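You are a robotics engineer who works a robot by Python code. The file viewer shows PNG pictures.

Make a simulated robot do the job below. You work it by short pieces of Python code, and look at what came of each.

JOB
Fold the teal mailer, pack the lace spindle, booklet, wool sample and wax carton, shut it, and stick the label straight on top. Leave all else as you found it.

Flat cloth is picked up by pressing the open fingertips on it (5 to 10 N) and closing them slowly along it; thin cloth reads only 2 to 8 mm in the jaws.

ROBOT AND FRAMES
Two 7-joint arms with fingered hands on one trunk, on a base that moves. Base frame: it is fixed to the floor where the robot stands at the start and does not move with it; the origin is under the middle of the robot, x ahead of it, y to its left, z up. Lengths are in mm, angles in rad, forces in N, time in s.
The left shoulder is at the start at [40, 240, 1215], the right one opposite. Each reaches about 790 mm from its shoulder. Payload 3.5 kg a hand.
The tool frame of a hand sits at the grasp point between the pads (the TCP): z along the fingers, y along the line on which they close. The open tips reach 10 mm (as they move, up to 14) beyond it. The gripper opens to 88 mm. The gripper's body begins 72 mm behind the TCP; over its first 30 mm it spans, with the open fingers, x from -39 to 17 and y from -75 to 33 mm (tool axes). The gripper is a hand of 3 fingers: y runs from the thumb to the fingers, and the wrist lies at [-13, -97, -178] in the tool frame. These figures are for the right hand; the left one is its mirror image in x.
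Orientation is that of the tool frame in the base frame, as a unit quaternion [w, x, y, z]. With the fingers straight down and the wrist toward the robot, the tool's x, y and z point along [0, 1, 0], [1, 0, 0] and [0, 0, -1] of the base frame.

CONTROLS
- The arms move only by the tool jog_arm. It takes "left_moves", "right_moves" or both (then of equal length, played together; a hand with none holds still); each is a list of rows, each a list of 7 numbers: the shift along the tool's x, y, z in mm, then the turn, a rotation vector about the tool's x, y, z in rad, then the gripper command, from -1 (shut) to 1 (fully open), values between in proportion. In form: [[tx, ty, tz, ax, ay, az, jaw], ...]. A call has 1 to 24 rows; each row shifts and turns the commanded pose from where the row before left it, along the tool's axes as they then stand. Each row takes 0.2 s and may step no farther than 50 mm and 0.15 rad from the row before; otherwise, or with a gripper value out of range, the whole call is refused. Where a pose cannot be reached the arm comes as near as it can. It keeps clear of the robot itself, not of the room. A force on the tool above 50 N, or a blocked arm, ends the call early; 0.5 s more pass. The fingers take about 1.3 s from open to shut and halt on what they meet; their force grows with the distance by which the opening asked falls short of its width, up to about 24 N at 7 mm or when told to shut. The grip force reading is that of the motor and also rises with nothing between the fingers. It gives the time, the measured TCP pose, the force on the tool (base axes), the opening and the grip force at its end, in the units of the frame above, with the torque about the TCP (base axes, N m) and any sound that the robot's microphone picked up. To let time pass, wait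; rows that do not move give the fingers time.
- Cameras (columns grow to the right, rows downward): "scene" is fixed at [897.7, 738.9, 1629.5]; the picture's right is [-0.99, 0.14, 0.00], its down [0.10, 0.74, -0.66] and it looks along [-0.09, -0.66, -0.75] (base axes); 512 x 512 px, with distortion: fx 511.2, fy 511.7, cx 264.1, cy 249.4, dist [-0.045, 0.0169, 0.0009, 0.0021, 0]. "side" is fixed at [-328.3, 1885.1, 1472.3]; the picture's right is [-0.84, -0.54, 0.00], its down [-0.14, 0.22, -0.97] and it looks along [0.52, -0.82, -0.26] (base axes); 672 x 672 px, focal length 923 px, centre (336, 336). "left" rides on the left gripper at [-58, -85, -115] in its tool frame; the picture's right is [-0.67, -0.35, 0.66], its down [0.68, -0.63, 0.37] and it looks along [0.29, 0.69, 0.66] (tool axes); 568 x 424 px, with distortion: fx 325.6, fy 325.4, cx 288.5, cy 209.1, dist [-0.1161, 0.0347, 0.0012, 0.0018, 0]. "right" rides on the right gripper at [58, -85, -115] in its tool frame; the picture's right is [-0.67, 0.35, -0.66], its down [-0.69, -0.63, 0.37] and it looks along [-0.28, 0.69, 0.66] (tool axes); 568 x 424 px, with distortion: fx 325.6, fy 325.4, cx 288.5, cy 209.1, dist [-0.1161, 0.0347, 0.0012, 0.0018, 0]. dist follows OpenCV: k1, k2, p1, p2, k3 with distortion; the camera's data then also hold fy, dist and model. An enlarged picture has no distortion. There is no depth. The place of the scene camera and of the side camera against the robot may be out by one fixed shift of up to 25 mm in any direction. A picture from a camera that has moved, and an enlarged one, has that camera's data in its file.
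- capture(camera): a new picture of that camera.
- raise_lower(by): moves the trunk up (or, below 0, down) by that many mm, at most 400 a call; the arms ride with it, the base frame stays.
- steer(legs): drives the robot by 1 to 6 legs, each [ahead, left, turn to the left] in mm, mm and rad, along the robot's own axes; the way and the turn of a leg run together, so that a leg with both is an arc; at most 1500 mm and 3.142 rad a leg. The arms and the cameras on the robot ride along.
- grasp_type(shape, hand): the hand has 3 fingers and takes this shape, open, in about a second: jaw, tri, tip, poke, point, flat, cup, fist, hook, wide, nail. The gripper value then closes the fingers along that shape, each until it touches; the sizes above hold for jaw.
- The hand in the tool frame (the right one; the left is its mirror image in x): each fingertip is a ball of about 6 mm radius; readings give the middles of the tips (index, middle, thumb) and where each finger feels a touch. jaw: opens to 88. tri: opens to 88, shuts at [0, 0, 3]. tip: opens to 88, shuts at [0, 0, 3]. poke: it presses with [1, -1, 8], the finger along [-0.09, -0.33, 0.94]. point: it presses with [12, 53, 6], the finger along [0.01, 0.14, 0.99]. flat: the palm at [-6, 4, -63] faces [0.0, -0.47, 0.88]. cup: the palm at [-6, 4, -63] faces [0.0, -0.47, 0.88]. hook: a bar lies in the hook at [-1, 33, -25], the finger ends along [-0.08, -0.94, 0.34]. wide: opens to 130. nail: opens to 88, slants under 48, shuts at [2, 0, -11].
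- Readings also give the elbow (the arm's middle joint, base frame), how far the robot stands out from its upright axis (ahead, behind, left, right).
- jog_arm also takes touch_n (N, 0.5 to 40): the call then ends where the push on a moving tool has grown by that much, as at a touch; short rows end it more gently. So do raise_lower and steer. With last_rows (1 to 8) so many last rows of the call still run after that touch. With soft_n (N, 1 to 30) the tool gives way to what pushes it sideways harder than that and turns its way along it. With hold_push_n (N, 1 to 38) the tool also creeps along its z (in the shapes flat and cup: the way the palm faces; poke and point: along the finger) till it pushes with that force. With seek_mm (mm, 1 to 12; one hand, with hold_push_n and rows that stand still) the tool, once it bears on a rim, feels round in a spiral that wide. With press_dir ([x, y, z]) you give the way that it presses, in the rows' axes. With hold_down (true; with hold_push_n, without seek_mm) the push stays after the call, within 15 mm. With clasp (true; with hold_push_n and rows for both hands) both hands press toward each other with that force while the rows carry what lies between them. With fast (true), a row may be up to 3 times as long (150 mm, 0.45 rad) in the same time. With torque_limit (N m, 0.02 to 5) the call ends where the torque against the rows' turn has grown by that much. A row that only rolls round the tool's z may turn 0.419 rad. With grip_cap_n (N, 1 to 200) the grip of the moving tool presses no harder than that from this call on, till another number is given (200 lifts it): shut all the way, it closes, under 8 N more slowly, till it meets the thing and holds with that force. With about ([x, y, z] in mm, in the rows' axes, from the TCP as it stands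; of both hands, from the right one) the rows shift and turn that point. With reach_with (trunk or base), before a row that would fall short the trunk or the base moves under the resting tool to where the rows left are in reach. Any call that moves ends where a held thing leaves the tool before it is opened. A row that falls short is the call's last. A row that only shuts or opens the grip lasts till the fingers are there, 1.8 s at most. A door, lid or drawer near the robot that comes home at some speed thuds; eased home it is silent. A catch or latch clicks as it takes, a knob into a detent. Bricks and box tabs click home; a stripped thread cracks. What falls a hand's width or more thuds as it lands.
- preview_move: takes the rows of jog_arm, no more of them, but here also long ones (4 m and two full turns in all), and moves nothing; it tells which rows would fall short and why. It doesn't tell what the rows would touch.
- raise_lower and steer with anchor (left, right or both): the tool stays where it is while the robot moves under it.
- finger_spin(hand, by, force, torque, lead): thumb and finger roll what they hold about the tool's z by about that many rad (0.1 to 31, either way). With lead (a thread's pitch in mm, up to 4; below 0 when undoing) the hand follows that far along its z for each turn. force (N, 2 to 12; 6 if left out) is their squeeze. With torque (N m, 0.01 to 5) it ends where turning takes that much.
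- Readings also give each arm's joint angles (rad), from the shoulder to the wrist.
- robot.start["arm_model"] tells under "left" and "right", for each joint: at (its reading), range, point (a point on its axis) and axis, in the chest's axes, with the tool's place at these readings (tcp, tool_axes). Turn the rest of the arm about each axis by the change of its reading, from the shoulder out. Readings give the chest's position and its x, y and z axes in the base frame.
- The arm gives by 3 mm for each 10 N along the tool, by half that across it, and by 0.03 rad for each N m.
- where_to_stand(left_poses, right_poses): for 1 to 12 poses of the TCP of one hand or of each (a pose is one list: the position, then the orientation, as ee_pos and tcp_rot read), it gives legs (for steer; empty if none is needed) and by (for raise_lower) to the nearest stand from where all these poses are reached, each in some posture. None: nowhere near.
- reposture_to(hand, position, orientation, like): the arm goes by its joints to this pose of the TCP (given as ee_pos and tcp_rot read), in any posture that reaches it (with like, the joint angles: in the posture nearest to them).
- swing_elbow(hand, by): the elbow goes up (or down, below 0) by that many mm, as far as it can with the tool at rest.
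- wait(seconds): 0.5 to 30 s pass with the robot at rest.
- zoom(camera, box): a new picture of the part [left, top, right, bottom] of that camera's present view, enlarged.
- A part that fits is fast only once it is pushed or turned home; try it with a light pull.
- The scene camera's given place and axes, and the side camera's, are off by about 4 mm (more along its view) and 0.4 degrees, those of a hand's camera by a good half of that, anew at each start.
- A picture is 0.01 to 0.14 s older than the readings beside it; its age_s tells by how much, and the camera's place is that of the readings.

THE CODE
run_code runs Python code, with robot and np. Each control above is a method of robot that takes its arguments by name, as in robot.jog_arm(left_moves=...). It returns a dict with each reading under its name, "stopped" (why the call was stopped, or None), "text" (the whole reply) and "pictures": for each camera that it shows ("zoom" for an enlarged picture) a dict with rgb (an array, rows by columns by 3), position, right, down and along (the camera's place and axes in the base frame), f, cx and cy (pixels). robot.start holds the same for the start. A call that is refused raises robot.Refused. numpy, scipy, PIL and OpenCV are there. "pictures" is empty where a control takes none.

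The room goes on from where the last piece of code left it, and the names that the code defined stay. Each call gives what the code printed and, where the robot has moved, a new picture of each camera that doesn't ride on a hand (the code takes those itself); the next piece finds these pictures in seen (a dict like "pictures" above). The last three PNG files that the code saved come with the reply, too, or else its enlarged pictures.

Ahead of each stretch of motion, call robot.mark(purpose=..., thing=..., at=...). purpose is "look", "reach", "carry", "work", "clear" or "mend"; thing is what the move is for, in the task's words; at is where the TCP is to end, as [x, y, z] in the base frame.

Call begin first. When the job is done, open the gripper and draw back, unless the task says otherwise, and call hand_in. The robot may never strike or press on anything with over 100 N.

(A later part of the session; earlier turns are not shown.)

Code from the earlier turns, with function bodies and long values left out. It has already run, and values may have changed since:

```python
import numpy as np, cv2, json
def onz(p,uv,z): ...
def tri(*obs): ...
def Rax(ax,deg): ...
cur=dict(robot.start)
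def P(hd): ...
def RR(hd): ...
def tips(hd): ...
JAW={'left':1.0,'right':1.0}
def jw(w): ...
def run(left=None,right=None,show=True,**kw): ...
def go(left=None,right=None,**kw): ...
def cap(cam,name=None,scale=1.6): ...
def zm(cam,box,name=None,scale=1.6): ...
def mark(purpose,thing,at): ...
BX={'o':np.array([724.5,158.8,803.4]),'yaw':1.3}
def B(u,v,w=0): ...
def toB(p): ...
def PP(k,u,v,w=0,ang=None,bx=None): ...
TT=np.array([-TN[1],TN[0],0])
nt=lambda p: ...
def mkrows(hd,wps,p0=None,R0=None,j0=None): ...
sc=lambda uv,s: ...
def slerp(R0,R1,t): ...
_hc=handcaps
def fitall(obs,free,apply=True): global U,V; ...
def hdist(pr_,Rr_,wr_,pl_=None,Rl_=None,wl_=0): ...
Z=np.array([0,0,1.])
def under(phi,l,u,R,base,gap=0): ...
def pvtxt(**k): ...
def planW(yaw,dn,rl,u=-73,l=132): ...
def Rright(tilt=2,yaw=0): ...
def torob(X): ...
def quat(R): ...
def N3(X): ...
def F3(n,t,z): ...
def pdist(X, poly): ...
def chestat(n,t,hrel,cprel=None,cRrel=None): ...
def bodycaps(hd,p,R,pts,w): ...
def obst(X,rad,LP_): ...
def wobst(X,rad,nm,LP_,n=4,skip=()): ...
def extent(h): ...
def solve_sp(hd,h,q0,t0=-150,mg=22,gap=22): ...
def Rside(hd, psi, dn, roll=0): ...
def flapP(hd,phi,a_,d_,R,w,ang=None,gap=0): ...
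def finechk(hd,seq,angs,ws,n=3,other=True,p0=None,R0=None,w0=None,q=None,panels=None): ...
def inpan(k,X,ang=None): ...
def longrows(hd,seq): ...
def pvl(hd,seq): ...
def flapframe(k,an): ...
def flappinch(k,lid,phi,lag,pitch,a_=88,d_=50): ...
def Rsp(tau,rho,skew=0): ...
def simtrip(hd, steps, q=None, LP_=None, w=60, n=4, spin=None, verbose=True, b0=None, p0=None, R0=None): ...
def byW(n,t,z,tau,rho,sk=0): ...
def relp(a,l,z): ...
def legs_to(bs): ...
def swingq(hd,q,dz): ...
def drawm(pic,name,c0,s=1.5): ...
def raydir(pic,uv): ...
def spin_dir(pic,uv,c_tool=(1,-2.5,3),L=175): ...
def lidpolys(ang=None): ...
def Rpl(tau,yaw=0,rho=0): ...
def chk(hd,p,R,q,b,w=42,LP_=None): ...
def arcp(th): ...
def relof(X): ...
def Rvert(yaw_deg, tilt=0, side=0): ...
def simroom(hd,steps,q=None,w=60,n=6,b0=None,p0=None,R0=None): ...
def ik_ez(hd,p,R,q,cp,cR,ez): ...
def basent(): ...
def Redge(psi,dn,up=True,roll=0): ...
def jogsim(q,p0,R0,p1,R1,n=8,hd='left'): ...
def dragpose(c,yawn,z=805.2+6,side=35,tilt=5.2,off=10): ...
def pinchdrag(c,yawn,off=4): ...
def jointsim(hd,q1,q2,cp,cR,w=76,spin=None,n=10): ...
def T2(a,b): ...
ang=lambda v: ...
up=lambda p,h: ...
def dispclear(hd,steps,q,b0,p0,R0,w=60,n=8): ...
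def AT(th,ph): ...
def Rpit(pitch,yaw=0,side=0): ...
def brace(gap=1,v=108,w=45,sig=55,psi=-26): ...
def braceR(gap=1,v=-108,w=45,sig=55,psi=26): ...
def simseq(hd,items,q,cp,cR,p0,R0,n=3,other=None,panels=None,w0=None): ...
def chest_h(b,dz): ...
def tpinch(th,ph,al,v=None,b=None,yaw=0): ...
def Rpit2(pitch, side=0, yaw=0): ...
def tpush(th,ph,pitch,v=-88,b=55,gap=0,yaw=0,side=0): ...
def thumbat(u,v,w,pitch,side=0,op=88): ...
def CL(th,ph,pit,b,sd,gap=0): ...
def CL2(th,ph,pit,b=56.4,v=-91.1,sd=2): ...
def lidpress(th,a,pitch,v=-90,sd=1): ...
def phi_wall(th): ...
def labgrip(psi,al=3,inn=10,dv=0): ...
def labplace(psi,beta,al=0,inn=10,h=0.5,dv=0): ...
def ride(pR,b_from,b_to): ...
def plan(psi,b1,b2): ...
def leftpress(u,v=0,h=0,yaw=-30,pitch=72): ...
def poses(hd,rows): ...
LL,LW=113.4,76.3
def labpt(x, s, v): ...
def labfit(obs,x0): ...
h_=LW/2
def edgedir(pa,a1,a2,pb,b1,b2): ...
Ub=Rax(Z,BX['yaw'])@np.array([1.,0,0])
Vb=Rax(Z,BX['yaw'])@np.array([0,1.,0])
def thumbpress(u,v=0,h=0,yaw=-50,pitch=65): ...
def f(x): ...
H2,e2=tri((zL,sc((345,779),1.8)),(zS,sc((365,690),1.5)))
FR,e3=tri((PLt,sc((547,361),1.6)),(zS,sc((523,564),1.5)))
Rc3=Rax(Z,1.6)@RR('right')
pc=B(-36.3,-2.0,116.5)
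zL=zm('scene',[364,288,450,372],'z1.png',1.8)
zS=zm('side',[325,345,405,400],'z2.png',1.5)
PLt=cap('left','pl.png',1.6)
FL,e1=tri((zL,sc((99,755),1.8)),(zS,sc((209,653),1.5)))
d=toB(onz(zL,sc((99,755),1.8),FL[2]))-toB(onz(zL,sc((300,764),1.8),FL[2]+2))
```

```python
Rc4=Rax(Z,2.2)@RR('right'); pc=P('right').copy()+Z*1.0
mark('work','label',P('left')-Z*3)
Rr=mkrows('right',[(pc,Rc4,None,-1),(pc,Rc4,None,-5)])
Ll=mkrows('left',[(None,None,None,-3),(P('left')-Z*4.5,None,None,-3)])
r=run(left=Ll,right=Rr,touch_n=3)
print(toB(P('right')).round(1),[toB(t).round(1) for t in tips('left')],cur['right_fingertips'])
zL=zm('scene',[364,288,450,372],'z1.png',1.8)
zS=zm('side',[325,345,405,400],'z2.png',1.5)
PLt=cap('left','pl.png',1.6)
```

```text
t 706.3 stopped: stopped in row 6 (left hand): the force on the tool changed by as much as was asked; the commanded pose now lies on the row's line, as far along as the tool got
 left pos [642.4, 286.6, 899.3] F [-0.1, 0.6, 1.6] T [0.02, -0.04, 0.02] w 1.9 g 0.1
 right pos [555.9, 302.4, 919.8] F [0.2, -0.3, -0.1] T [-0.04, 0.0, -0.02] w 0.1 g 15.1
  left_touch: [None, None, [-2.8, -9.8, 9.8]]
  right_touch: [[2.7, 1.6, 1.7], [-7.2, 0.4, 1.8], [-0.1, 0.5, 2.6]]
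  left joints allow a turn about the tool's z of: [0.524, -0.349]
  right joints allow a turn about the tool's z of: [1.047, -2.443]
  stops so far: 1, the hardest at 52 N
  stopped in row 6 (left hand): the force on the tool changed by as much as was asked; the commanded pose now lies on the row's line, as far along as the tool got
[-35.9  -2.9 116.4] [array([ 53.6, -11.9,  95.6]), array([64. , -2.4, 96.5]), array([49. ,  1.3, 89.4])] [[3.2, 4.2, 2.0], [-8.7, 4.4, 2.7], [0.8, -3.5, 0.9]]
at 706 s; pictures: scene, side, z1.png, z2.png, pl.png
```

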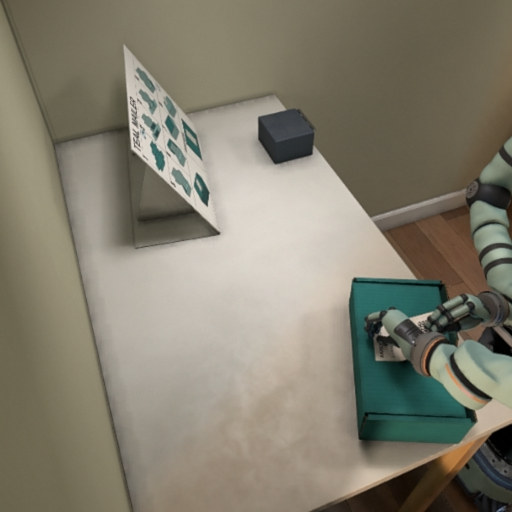

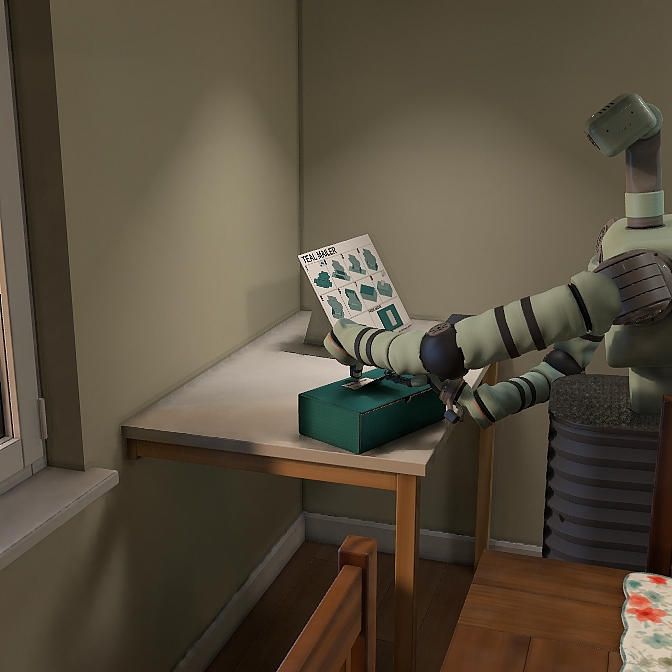

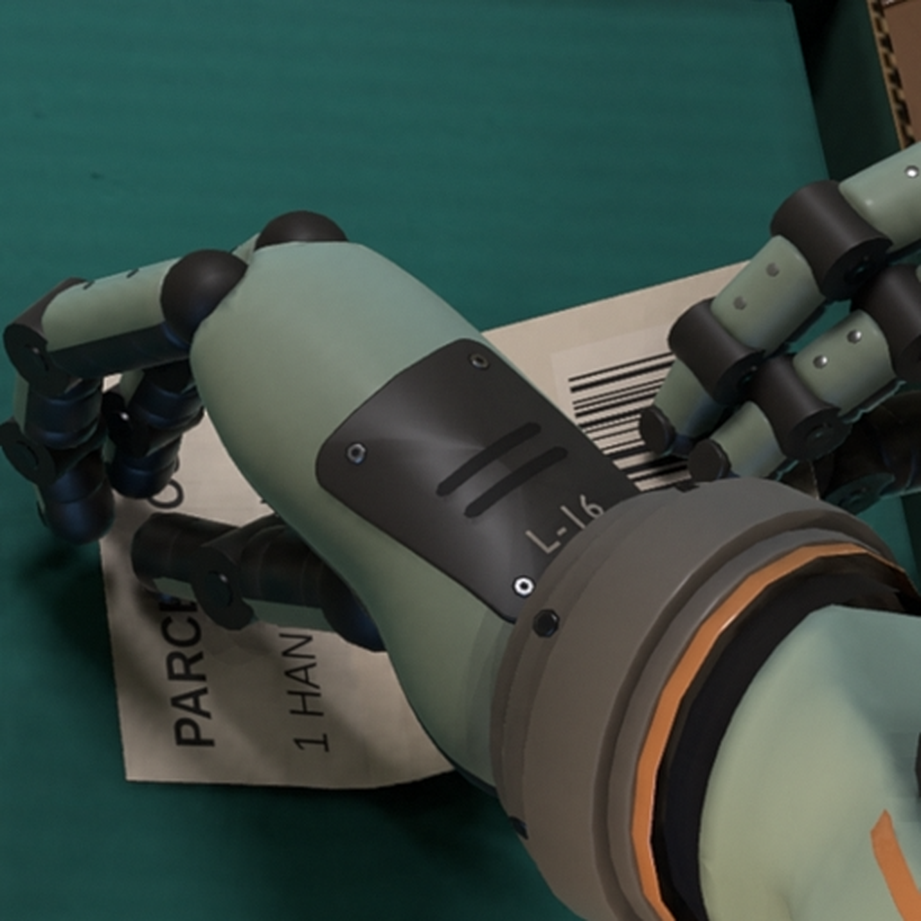

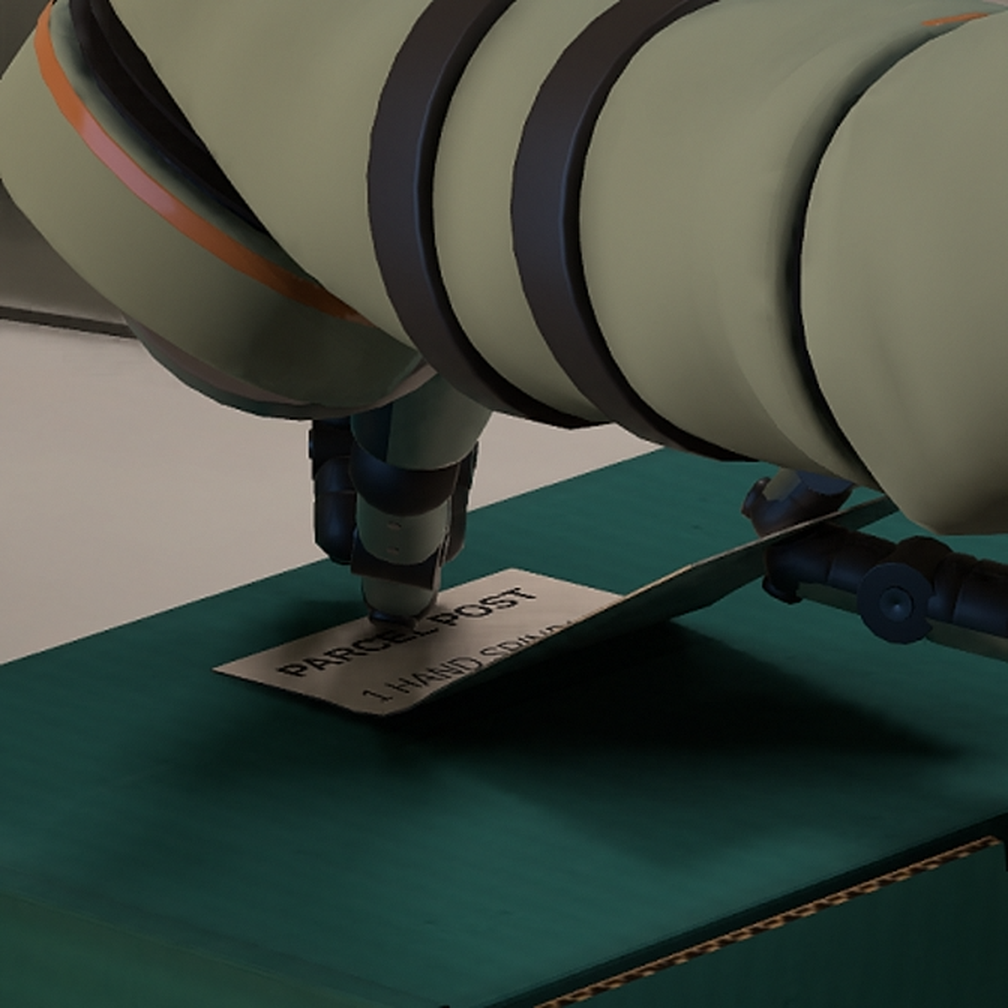

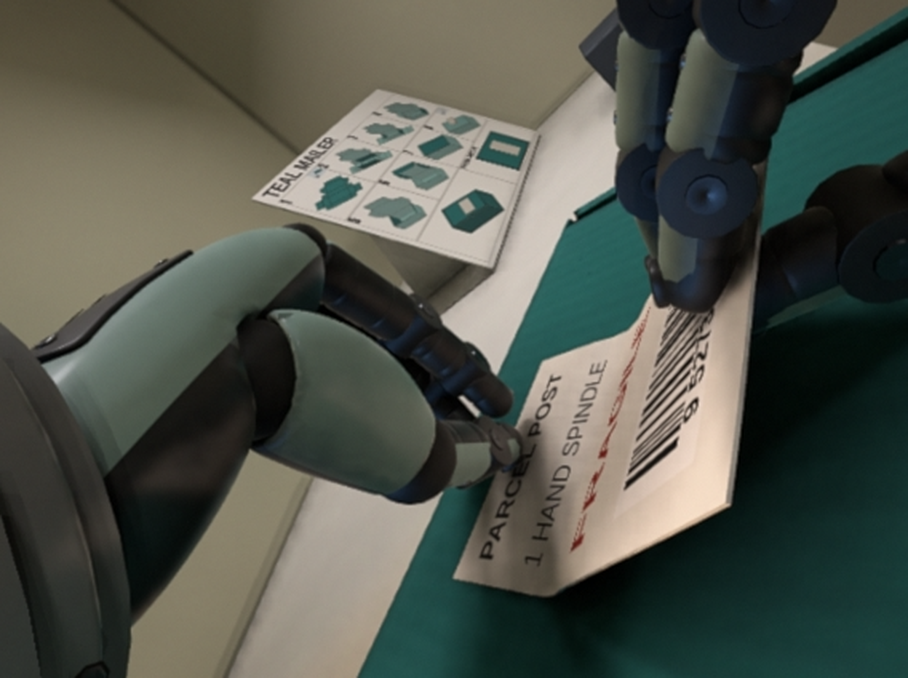

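```python
FL,e1=tri((zL,sc((126,780),1.8)),(zS,sc((212,669),1.5)))
print(toB(FL).round(1),e1)
ya,ro=edgedir(zL,sc((126,780),1.8),sc((101,550),1.8),zS,sc((212,669),1.5),sc((513,568),1.5)); print(ya,ro)
d=toB(onz(zL,sc((126,780),1.8),FL[2]))-toB(onz(zL,sc((320,788),1.8),FL[2]-0.9)); print('left edge yaw',np.degrees(np.arctan2(d[1],d[0])))
if abs(ya)<1.5:
    mark('work','label',P('left'))
    dn=(RR('left').T@np.array([0,0,-1.])).tolist()
    r=run(left=[[0,0,0,0,0,0,JAW['left']]]*5,hold_push_n=9,press_dir=dn,hold_down=True)
    print([toB(t).round(1) for t in tips('left')])
    zS=zm('side',[325,345,405,400],'z2.png',1.5)
```

```text
[59.7 36.7 82.9] [0.1, 0.1]
0.28 -0.0
left edge yaw 1.4121819253890853
t 707.8 stopped: None
 left pos [642.5, 288.9, 896.4] F [-1.5, 2.6, 9.2] T [0.04, 0.05, -0.01] w 1.9 g 0.0
 right pos [556.2, 302.5, 919.5] F [3.3, 0.1, -2.5] T [-0.01, 0.02, -0.02] w 0.1 g 14.3
  left_mean force: [-1.15, 1.65, 6.28]
  left_still pressing with: 9
  left_touch: [None, None, [-3.7, -7.1, 11.4]]
  right_mean force: [2.29, -0.48, -1.36]
  right_touch: [[3.0, 1.4, 1.8], [-8.1, 0.0, 2.7], [0.1, -0.1, 2.3]]
  left joints allow a turn about the tool's z of: [0.349, -0.349]
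  stops so far: 1, the hardest at 52 N
[array([53.2, -9.6, 92.7]), array([63.7, -0.1, 93.6]), array([49. ,  1.4, 89. ])]
at 708 s; pictures: scene, side, z2.png
```

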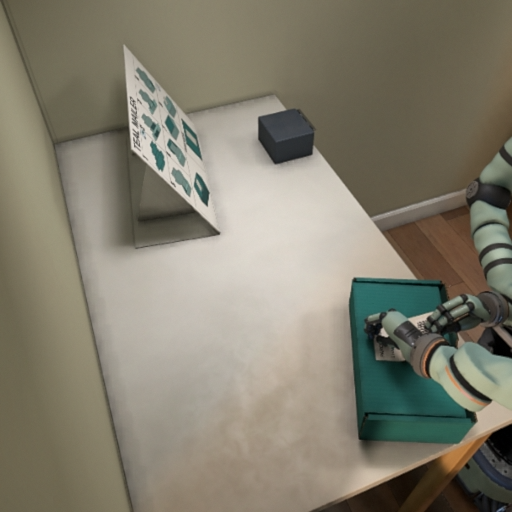

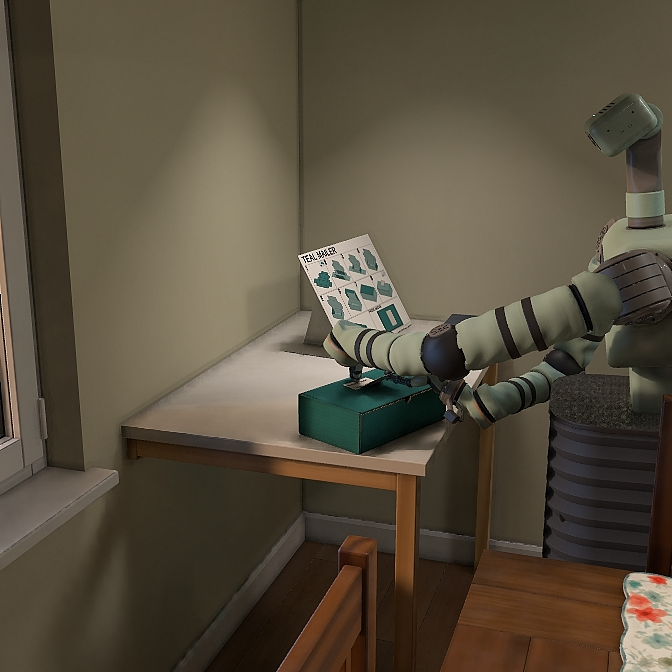

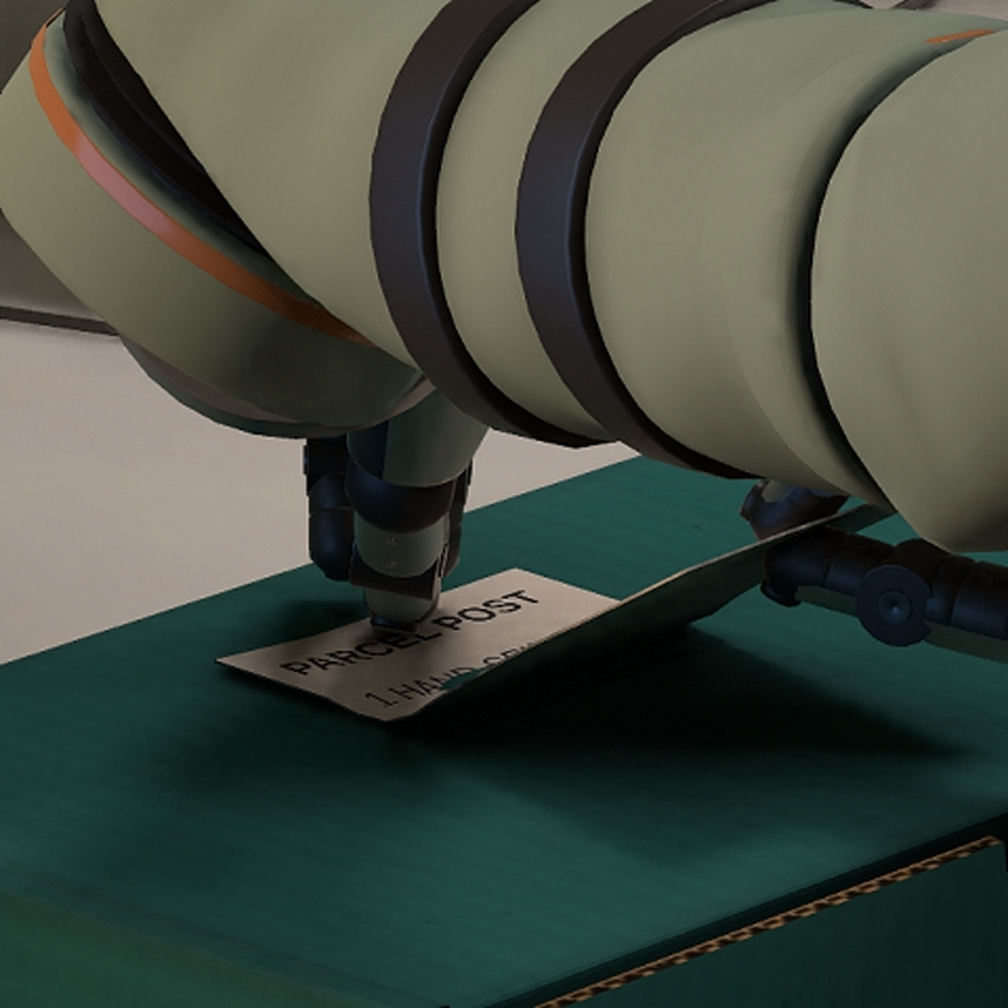

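```python
p0=P('right').copy(); R0=RR('right').copy()
pA=p0+Z*1.5+Ub*1.0; pB=p0-Ub*32+Z*3
Rend=Rvert(14.7+15,90-20); pend=F3(490,-110,965)
print(toB(pend).round())
rows=mkrows('right',[(pA,None,jw(11),-2),(pA,None,jw(11),-1),(pB,None,jw(12),-3),(pB-Ub*25-Vb*40+Z*20,slerp(R0,Rend,0.2),jw(25),-2),(pend,Rend,jw(60),-6)])
print(robot.preview_move(right_moves=rows)['text'].split('\n')[0])
mm=1e9;hh=1e9
for p_,R_ in poses('right',rows):
    for n,a,b,r_ in _hc('right',25):
        for s in np.linspace(0,1,5):
            x=toB(p_+R_@(a+(b-a)*s)); d=np.linalg.norm(np.maximum(np.maximum(np.array([-88,-141,0])-x,x-np.array([88,141,82])),0))-r_
            if d<mm: mm=d; w_=n
    hh=min(hh,min(hdist(p_,R_,25,P('left'),RR('left'),2).values()))
print('box',mm,w_,'hands',hh)
if mm>1 and hh>10:
    mark('clear','label',pend)
    r=run(right=rows)
    zL=zm('scene',[364,288,450,372],'z1.png',1.8)
    zS=zm('side',[325,345,405,400],'z2.png',1.5)
    PLt=cap('left','pl.png',1.6)
```

```text
[ -37. -292.  162.]
every row is in reach
box 5.922307917601415 t1 hands 33.69081296260752
t 712.7 stopped: None
 left pos [641.9, 287.4, 898.0] F [-2.7, 2.8, 9.9] T [0.09, 0.05, 0.02] w 1.4 g 0.0
 right pos [499.1, 18.3, 964.5] F [-0.1, 0.5, 0.4] T [-0.01, -0.01, 0.01] w 60.9 g 0.0
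  left_still pressing with: 9
  left_touch: [None, None, [-1.9, -9.0, 10.3]]
  right_touch: [None, None, [0.2, -31.1, 4.8]]
  right joints allow a turn about the tool's z of: [1.047, -2.443]
  stops so far: 1, the hardest at 52 N
at 714 s; pictures: scene, side, z1.png, z2.png, pl.png
```

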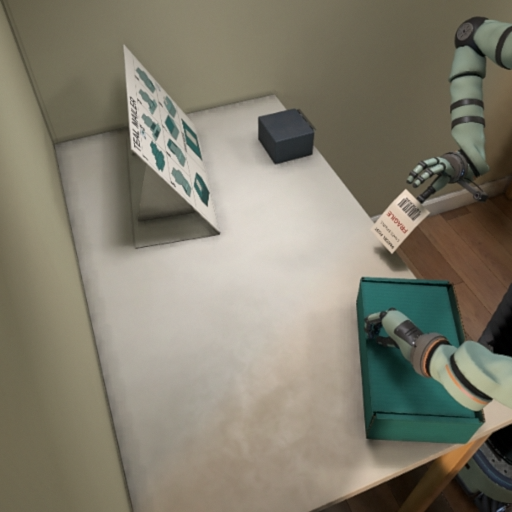

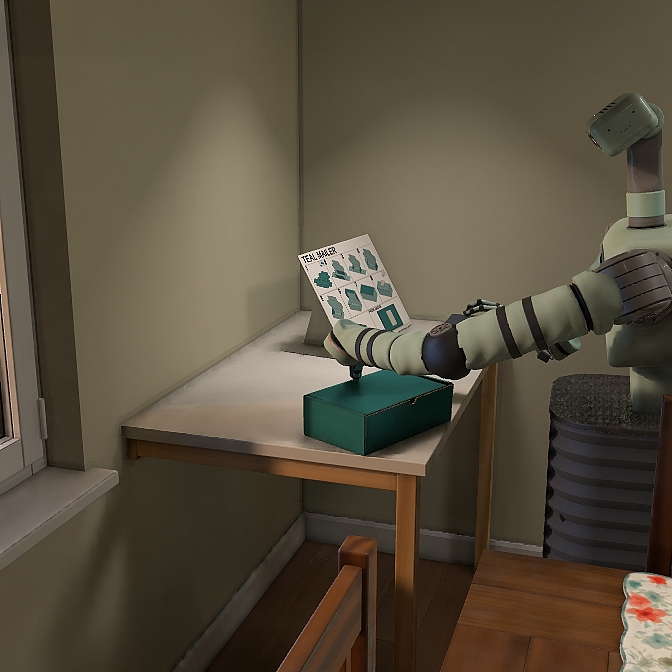

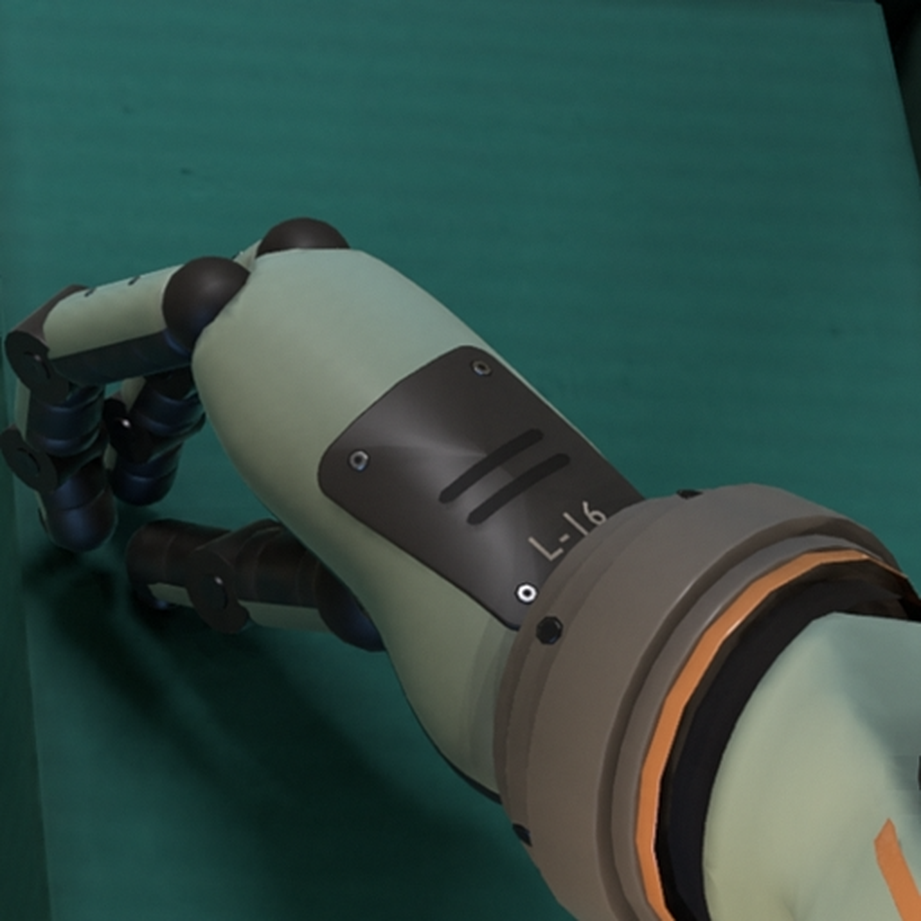

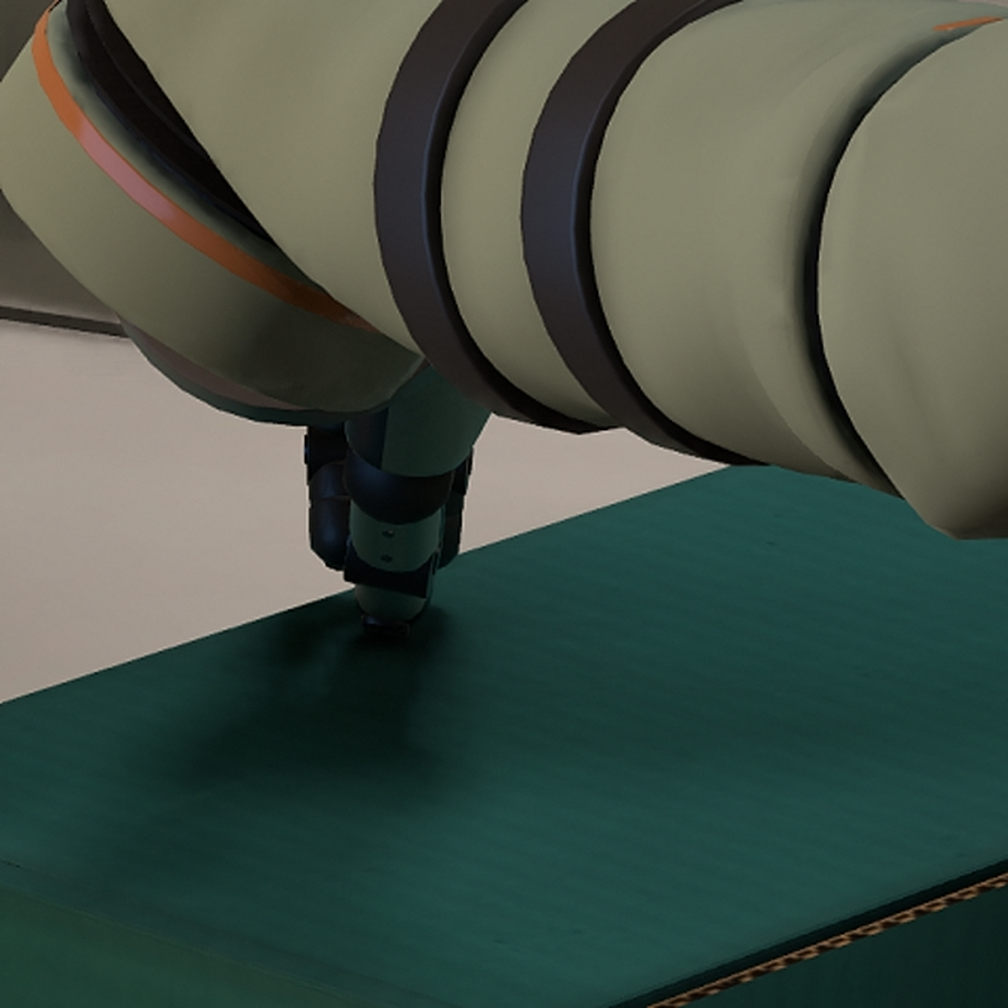

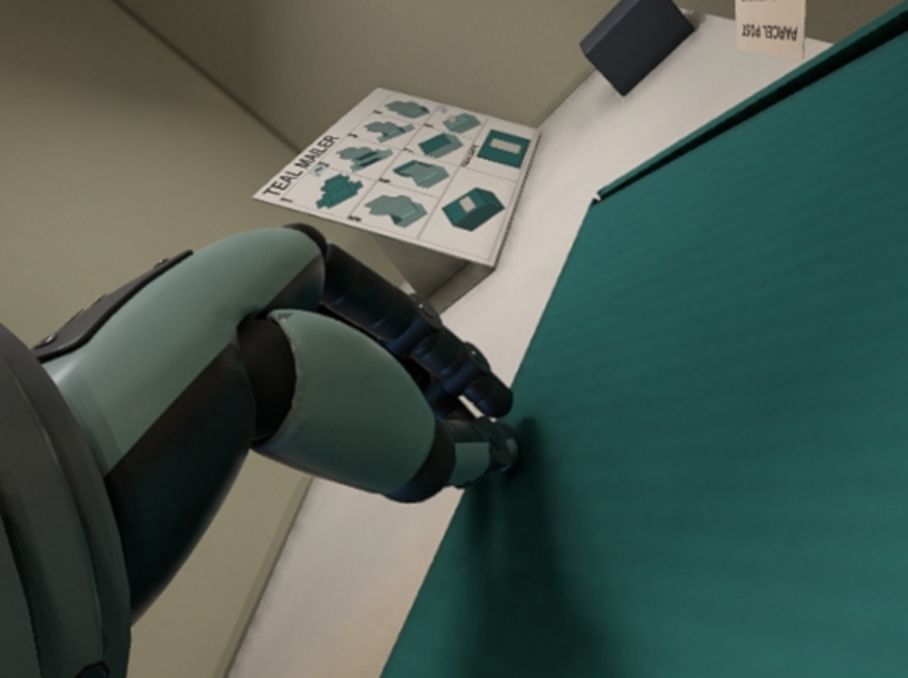

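```python
zL=zm('scene',[365,150,465,260],'z1.png',1.8)
PR=cap('right','pr.png',1.6)
zr2=zm('right',[200,250,360,400],'z3.png',1.6)
print(cur['right_fingertips'],cur['right_touch'])
```

```text
[[4.5, 36.4, 2.6], [-8.5, 35.3, 2.4], [-0.3, -36.7, 3.2]] [None, None, [0.2, -31.1, 4.8]]
at 714 s; pictures: z1.png, pr.png, z3.png
```

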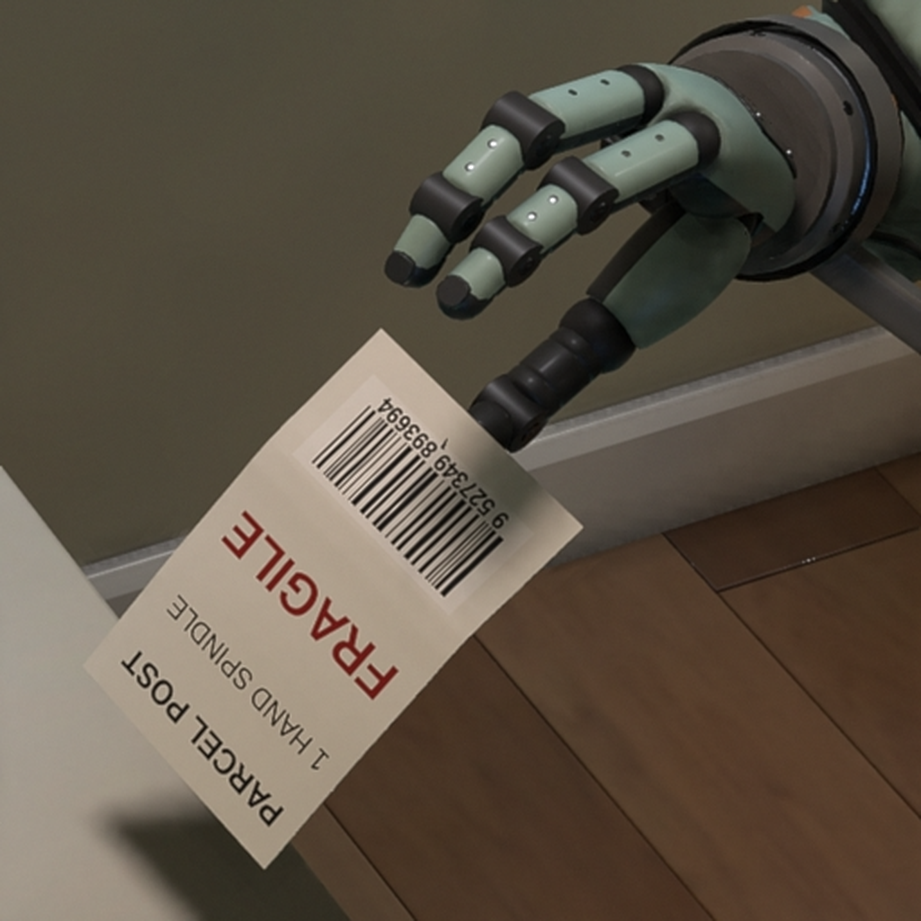

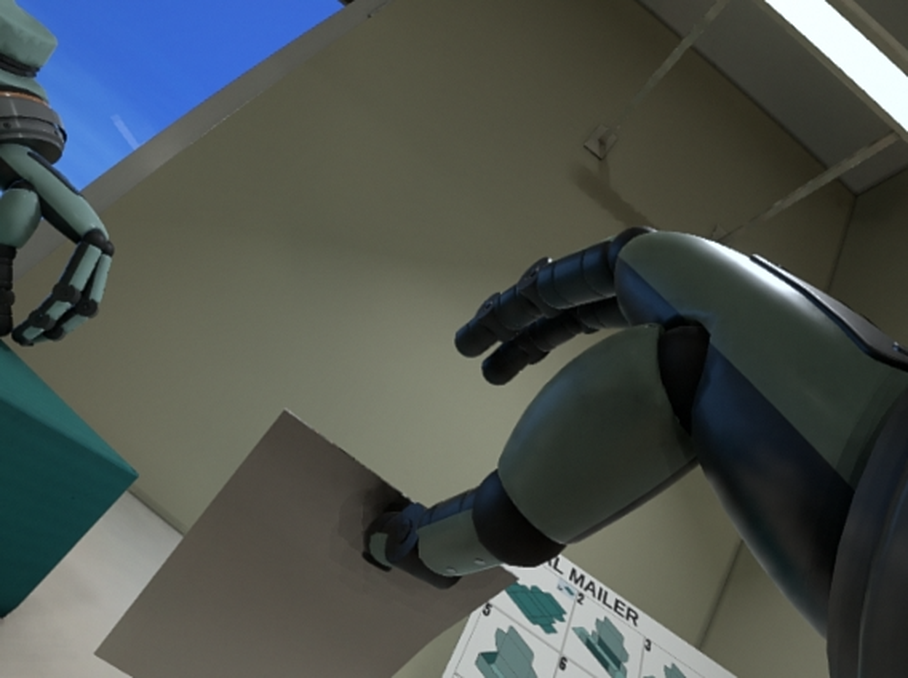

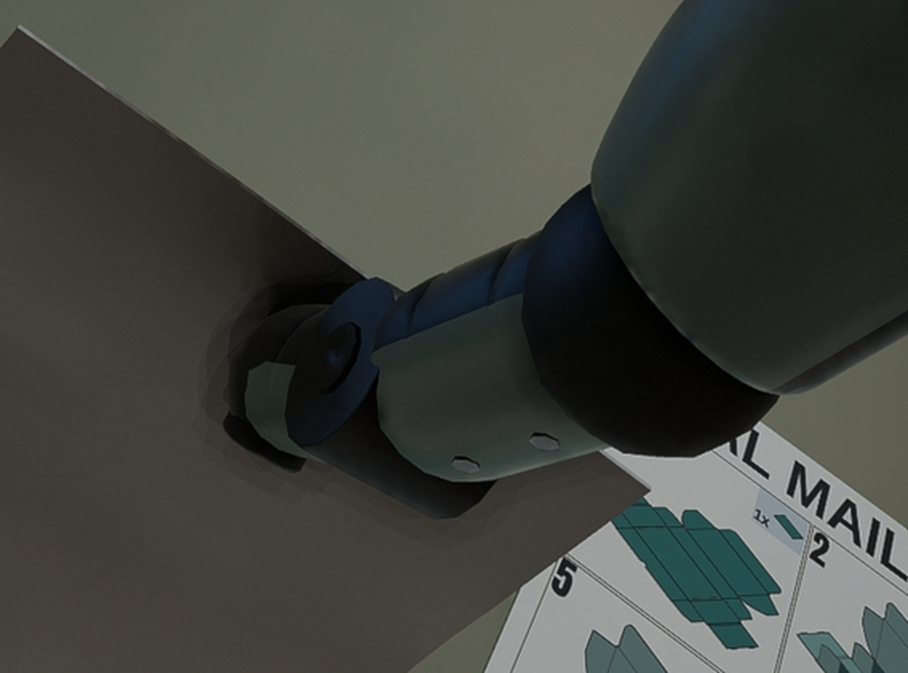

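```python
zr2=zm('right',[40,240,340,424],'z3.png',1.6)
z1=zm('scene',[340,262,500,452],'z1.png',1.8)
z2=zm('side',[290,345,470,465],'z2.png',1.5)
```

```text
at 714 s; pictures: z3.png, z1.png, z2.png
```

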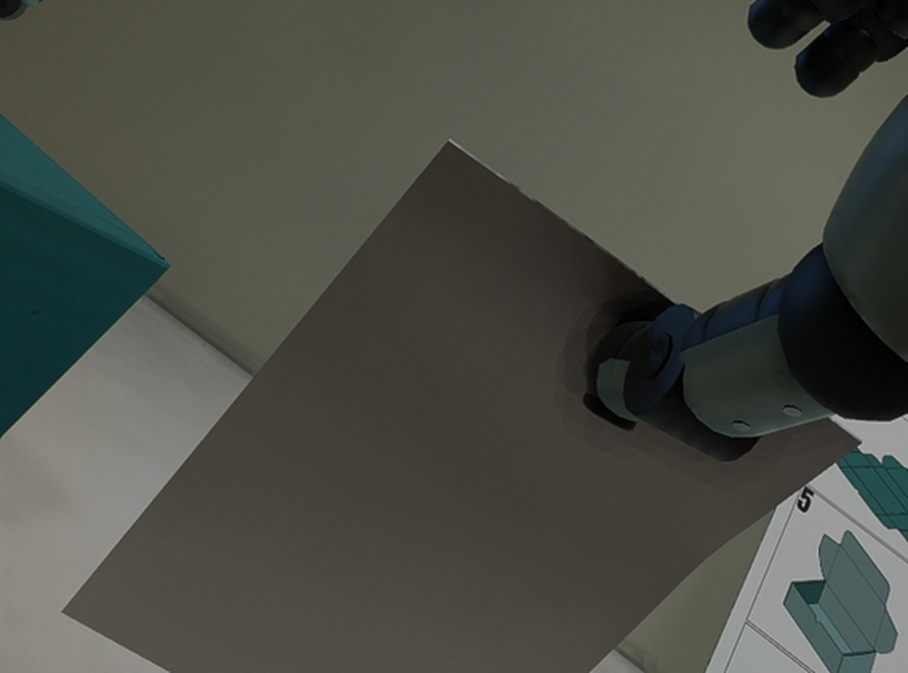

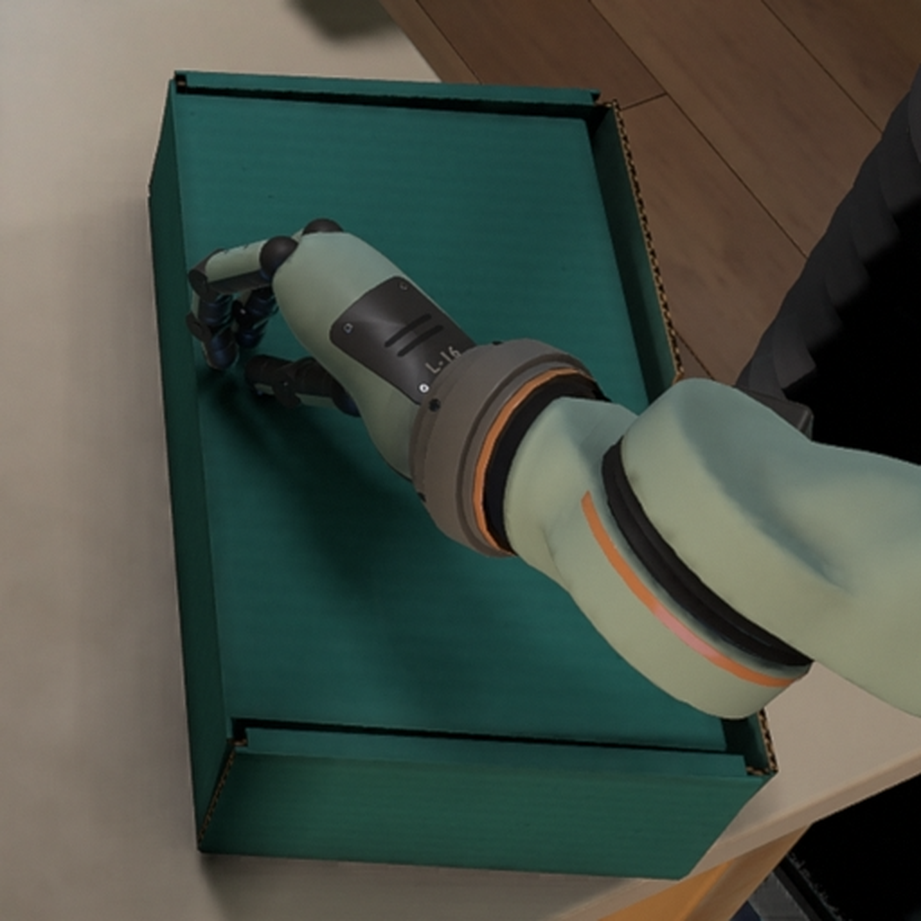

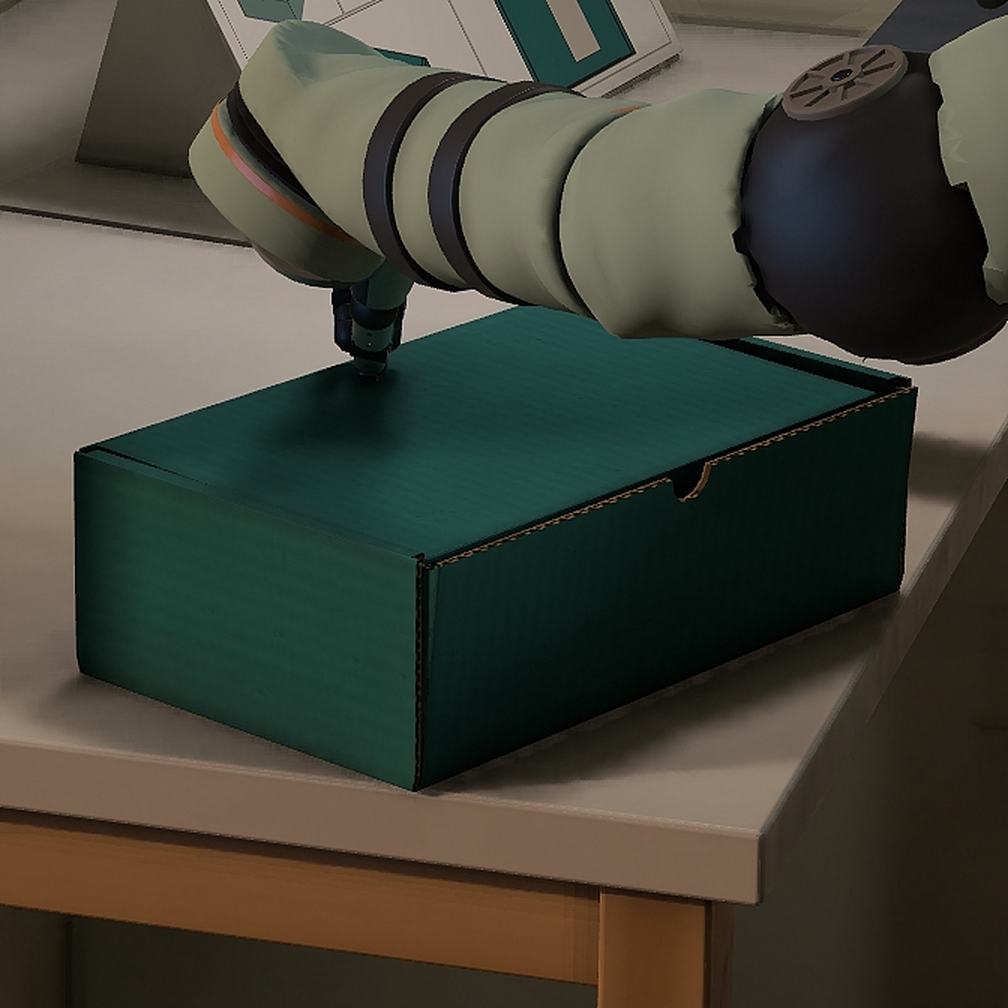

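```python
obs=[(z1,sc((199,850),1.8),'floor',(84,140.5,-3)),(z1,sc((682,879),1.8),'floor',(-83.5,139.5,-3)),
(z1,sc((725,751),1.8),'lid',(325,127,-3)),(z1,sc((584,120),1.8),'lid',(325,-127,-3)),(z1,sc((227,717),1.8),'lid',(165,127,-3)),(z1,sc((177,94),1.8),'lid',(165,-127,-3)),
(z1,sc((776,772),1.8),'front',(-164,136,-1.5)),
(z2,sc((80,670),1.5),'floor',(84,140.5,-3)),(z2,sc((415,792),1.5),'floor',(-83.5,139.5,-3)),(z2,sc((898,590),1.5),'floor',(-84,-136,-3)),
(z2,sc((917,387),1.5),'front',(-164,-136,-1.5)),(z2,sc((428,567),1.5),'front',(-164,136,-1.5)),(z2,sc((90,446),1.5),'lid',(165,127,-3))]
fitall(obs,['x','y','yaw','back','front','lid'])
for c in [(84,141),(-84,141),(-84,-141),(84,-141)]: print(c,nt(B(*c)).round(0))
print(toB(PP('lid',165,0,-3)).round(1),toB(PP('lid',325,0,-3)).round(1))
obs=[(zL,sc((583,527),1.8),0,h_),(zL,sc((381,328),1.8),0,-h_),(zL,sc((265,868),1.8),LL,h_),(zL,sc((84,665),1.8),LL,-h_),(zL,sc((462,642),1.8),LL/3,h_),(zL,sc((255,455),1.8),LL/3,-h_),
 (PLt,sc((803,58),1.6),LL,h_),(PLt,sc((737,49),1.6),LL,-h_),(zr2,sc((449,140),1.6),0,h_),(zr2,sc((861,442),1.6),0,-h_),(zr2,sc((62,611),1.6),LL,h_),(zr2,sc((705,562),1.6),LL/3,-h_)]
th_=tips('right')[2]
x0=np.r_[th_+Z*8,10,35,0,15,5]; xa=labfit(obs,x0)
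print('thumb',th_.round(1),'near mid - thumb',(xa[:3]-th_).round(1),'far mid - thumb',(labpt(xa,LL,0)-th_).round(1))
e=labpt(xa,LL,h_)-labpt(xa,LL,-h_); print('far edge yaw',np.degrees(np.arctan2(e[1],e[0]))-90,'roll',np.degrees(np.arcsin(e[2]/LW)))
print('hand z',RR('right')[:,2].round(3),'x',RR('right')[:,0].round(3))
for s_,v_,a,b in ((0,h_,(583,527),(449,140)),(0,-h_,(381,328),(861,442)),(LL,h_,(265,868),(62,611)),(LL/3,-h_,(255,455),(705,562))):
    X,e=tri((zL,sc(a,1.8)),(zr2,sc(b,1.6))); print(s_,v_,(X-th_).round(1),e)
```

```text
{'x': np.float64(-12.6), 'y': np.float64(0.8), 'yaw': np.float64(-0.3), 'back': np.float64(1.0), 'front': np.float64(-0.5), 'lid': np.float64(-0.6)}
fit [579.2 299.5 803.4] -10.87 nt [636.2 142.7] {'front': 86.1, 'back': 87.6, 'lid': 94.3, 'tuck': 92.0, 'efL': 90.0, 'ebL': 90.0, 'flL': 88.3, 'sL': 90.0, 'tL': 90.0, 'iL': 90.0, 'efR': 90.0, 'ebR': 90.0, 'flR': 91.6, 'sR': 90.0, 'tR': 90.0, 'iR': 90.0} res [3.1 1.3 1.1 0.5 1.5 1.  1.5 3.  2.  2.6 0.6 2.2 3. ]
(84, 141) [773. 234.]
(-84, 141) [621. 306.]
(-84, -141) [500.  52.]
(84, -141) [651. -21.]
[84.9  0.  83.4] [-75.    0.   78.2]
lab [492.8  12.9 941.5  18.8  44.5  -2.9   2.   20.9] res [0.8 1.  1.8 1.6 0.4 4.3 1.8 1.1 0.9 0.5 0.5 0.2]
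thumb [491.   13.3 928.9] near mid - thumb [ 1.8 -0.3 12.6] far mid - thumb [ 66.   20.6 -76.2]
far edge yaw 20.84482460522095 roll -2.093312120811755
hand z [ 0.82  0.47 -0.34] x [-0.5   0.87 -0.  ]
0 38.15 [-12.5  35.5  11.4] [0.5, 0.5]
0 -38.15 [ 14.6 -36.1  14.5] [0.1, 0.1]
113.4 38.15 [ 54.   56.6 -77.5] [0.6, 0.6]
37.800000000000004 -38.15 [ 44.1 -26.6 -13.8] [1.4, 1.4]
at 714 s; pictures: none, as the robot has not moved
```

```python
Ub=Rax(Z,BX['yaw'])@np.array([1.,0,0]); Vb=Rax(Z,BX['yaw'])@np.array([0,1.,0])
def thumbT(w): return np.array([-0.3,-6.5-w/2,3.])
R_lev=Rax(Rax(Z,20.8)@np.array([1.,0,0]),2.0)@RR('right')
R_box=Rax(Z,BX['yaw']-20.8)@R_lev      # label square to the box, hand pitch 20
def rthumb(u,v,w,pitch,jaw=40):
    R=Rax(Vb,pitch-20)@R_box; return B(u,v,w)-R@thumbT(jaw),R
FTIP=np.array([0,89,-16.])
def flatpress(u,v=0,h=0,yaw=-60,pitch=100):
    R=Rvert(BX['yaw']+yaw,90-pitch); c=PP('lid',165+84.9-u,v,-3)+Z*(6.5+h)
    return c-R@FTIP,R
def boxclr(hd,p_,R_,w):
    mm=1e9
    for n,a,b,r_ in _hc(hd,w):
        for s in np.linspace(0,1,7):
            x=toB(p_+R_@(a+(b-a)*s)); d=np.linalg.norm(np.maximum(np.maximum(np.array([-88,-141,0])-x,x-np.array([88,141,82])),0))-r_
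            if d<mm: mm=d; w_=n
    return round(mm,1),w_
hov=rthumb(-14,0,168,12); low=rthumb(-41,0,103,25); out=rthumb(-75,0,110,25)
mid=(P('right')+Z*55+TT*45,slerp(RR('right'),hov[1],0.25))
print('hov',boxclr('right',*hov,40),'low',boxclr('right',*low,40),'out',boxclr('right',*out,40))
lup=(P('left')+Z*30+Vb*15,RR('left')); lrdy=flatpress(45,90,60)
pvl('left',[lup,lrdy,flatpress(42),flatpress(3),flatpress(-36)])
for nm_,pz in (('rdy',lrdy),('far',flatpress(42)),('near',flatpress(-36))): print(nm_,toB(pz[0]).round(),N3(pz[0]+pz[1]@np.array([13,-97,-178.])).round())
for nm_,pz in (('hov',hov),('low',low),('out',out)): print(nm_,toB(pz[0]).round(),N3(pz[0]+pz[1]@np.array([-13,-97,-178.])).round())
simtrip('left',[('up',None,lup),('rdy',None,lrdy),('far',None,flatpress(42)),('near',None,flatpress(-36))],w=2)
Rr=mkrows('right',[(mid[0],mid[1],jw(50),-3),(hov[0],hov[1],jw(40),-8)])
Ll=mkrows('left',[(lup[0],lup[1],None,-2),(lrdy[0],lrdy[1],None,-6)]); Ll+= [[0,0,0,0,0,0,Ll[-1][6]]]*(len(Rr)-len(Ll))
Rr2=Rr+mkrows('right',[(low[0],low[1],None,-3),(out[0],out[1],None,-1)],p0=hov[0],R0=hov[1],j0=jw(40))
print(robot.preview_move(left_moves=Ll+[Ll[-1]]*(len(Rr2)-len(Ll)),right_moves=Rr2)['text'].split('\n')[0])
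print(min(min(hdist(a[0],a[1],50,b[0],b[1],2).values()) for a,b in zip(poses('right',Rr),poses('left',Ll))))
```

```text
hov (np.float64(59.3), 'cam') low (np.float64(15.4), 't3') out (np.float64(22.4), 't3')
every row is in reach
rdy [ -0. 168. 148.] [ 717.  360. 1144.]
far [-3. 78. 88.] [ 675.  280. 1084.]
near [-81.  78.  86.] [ 605.  314. 1081.]
hov [-12.   0. 195.] [436. 191. 939.]
low [-33.   0. 128.] [410. 204. 917.]
out [-67.   0. 135.] [379. 218. 924.]
up e 0 [ 1.27  0.46 -1.08  1.06  2.27 -0.77 -0.82] tcp [700. 129. 928.] elb [ 445.  464. 1082.] wr [ 670.  289. 1048.] | ('m2/card', 437.9) ('wrist/wall', 422.2) ('t3/table', 93.0) ('t3/lid', 7.4)
rdy e 0 [ 1.53  0.62 -1.31  0.91  2.39 -1.45 -0.62] tcp [709. 295. 952.] elb [ 458.  483. 1168.] wr [ 716.  360. 1144.] | ('m2/card', 487.8) ('wrist/wall', 386.8) ('t3/table', 122.4) ('t3/lid', 37.4)
far e 0 [ 1.48  0.52 -1.38  1.08  2.2  -1.2  -0.48] tcp [667. 215. 892.] elb [ 460.  462. 1141.] wr [ 675.  280. 1084.] | ('m1/card', 509.1) ('wrist/wall', 397.2) ('m3/table', 81.0) ('m3/lid', -2.9)
near e 0 [ 1.44  0.78 -1.44  1.55  2.04 -1.06 -0.3 ] tcp [597. 248. 889.] elb [ 437.  536. 1154.] wr [ 604.  314. 1081.] | ('m1/card', 522.3) ('wrist/wall', 445.9) ('m3/table', 78.4) ('t3/front', -3.7)
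every row is in reach
111.93744934884742
at 714 s; pictures: scene, side
```

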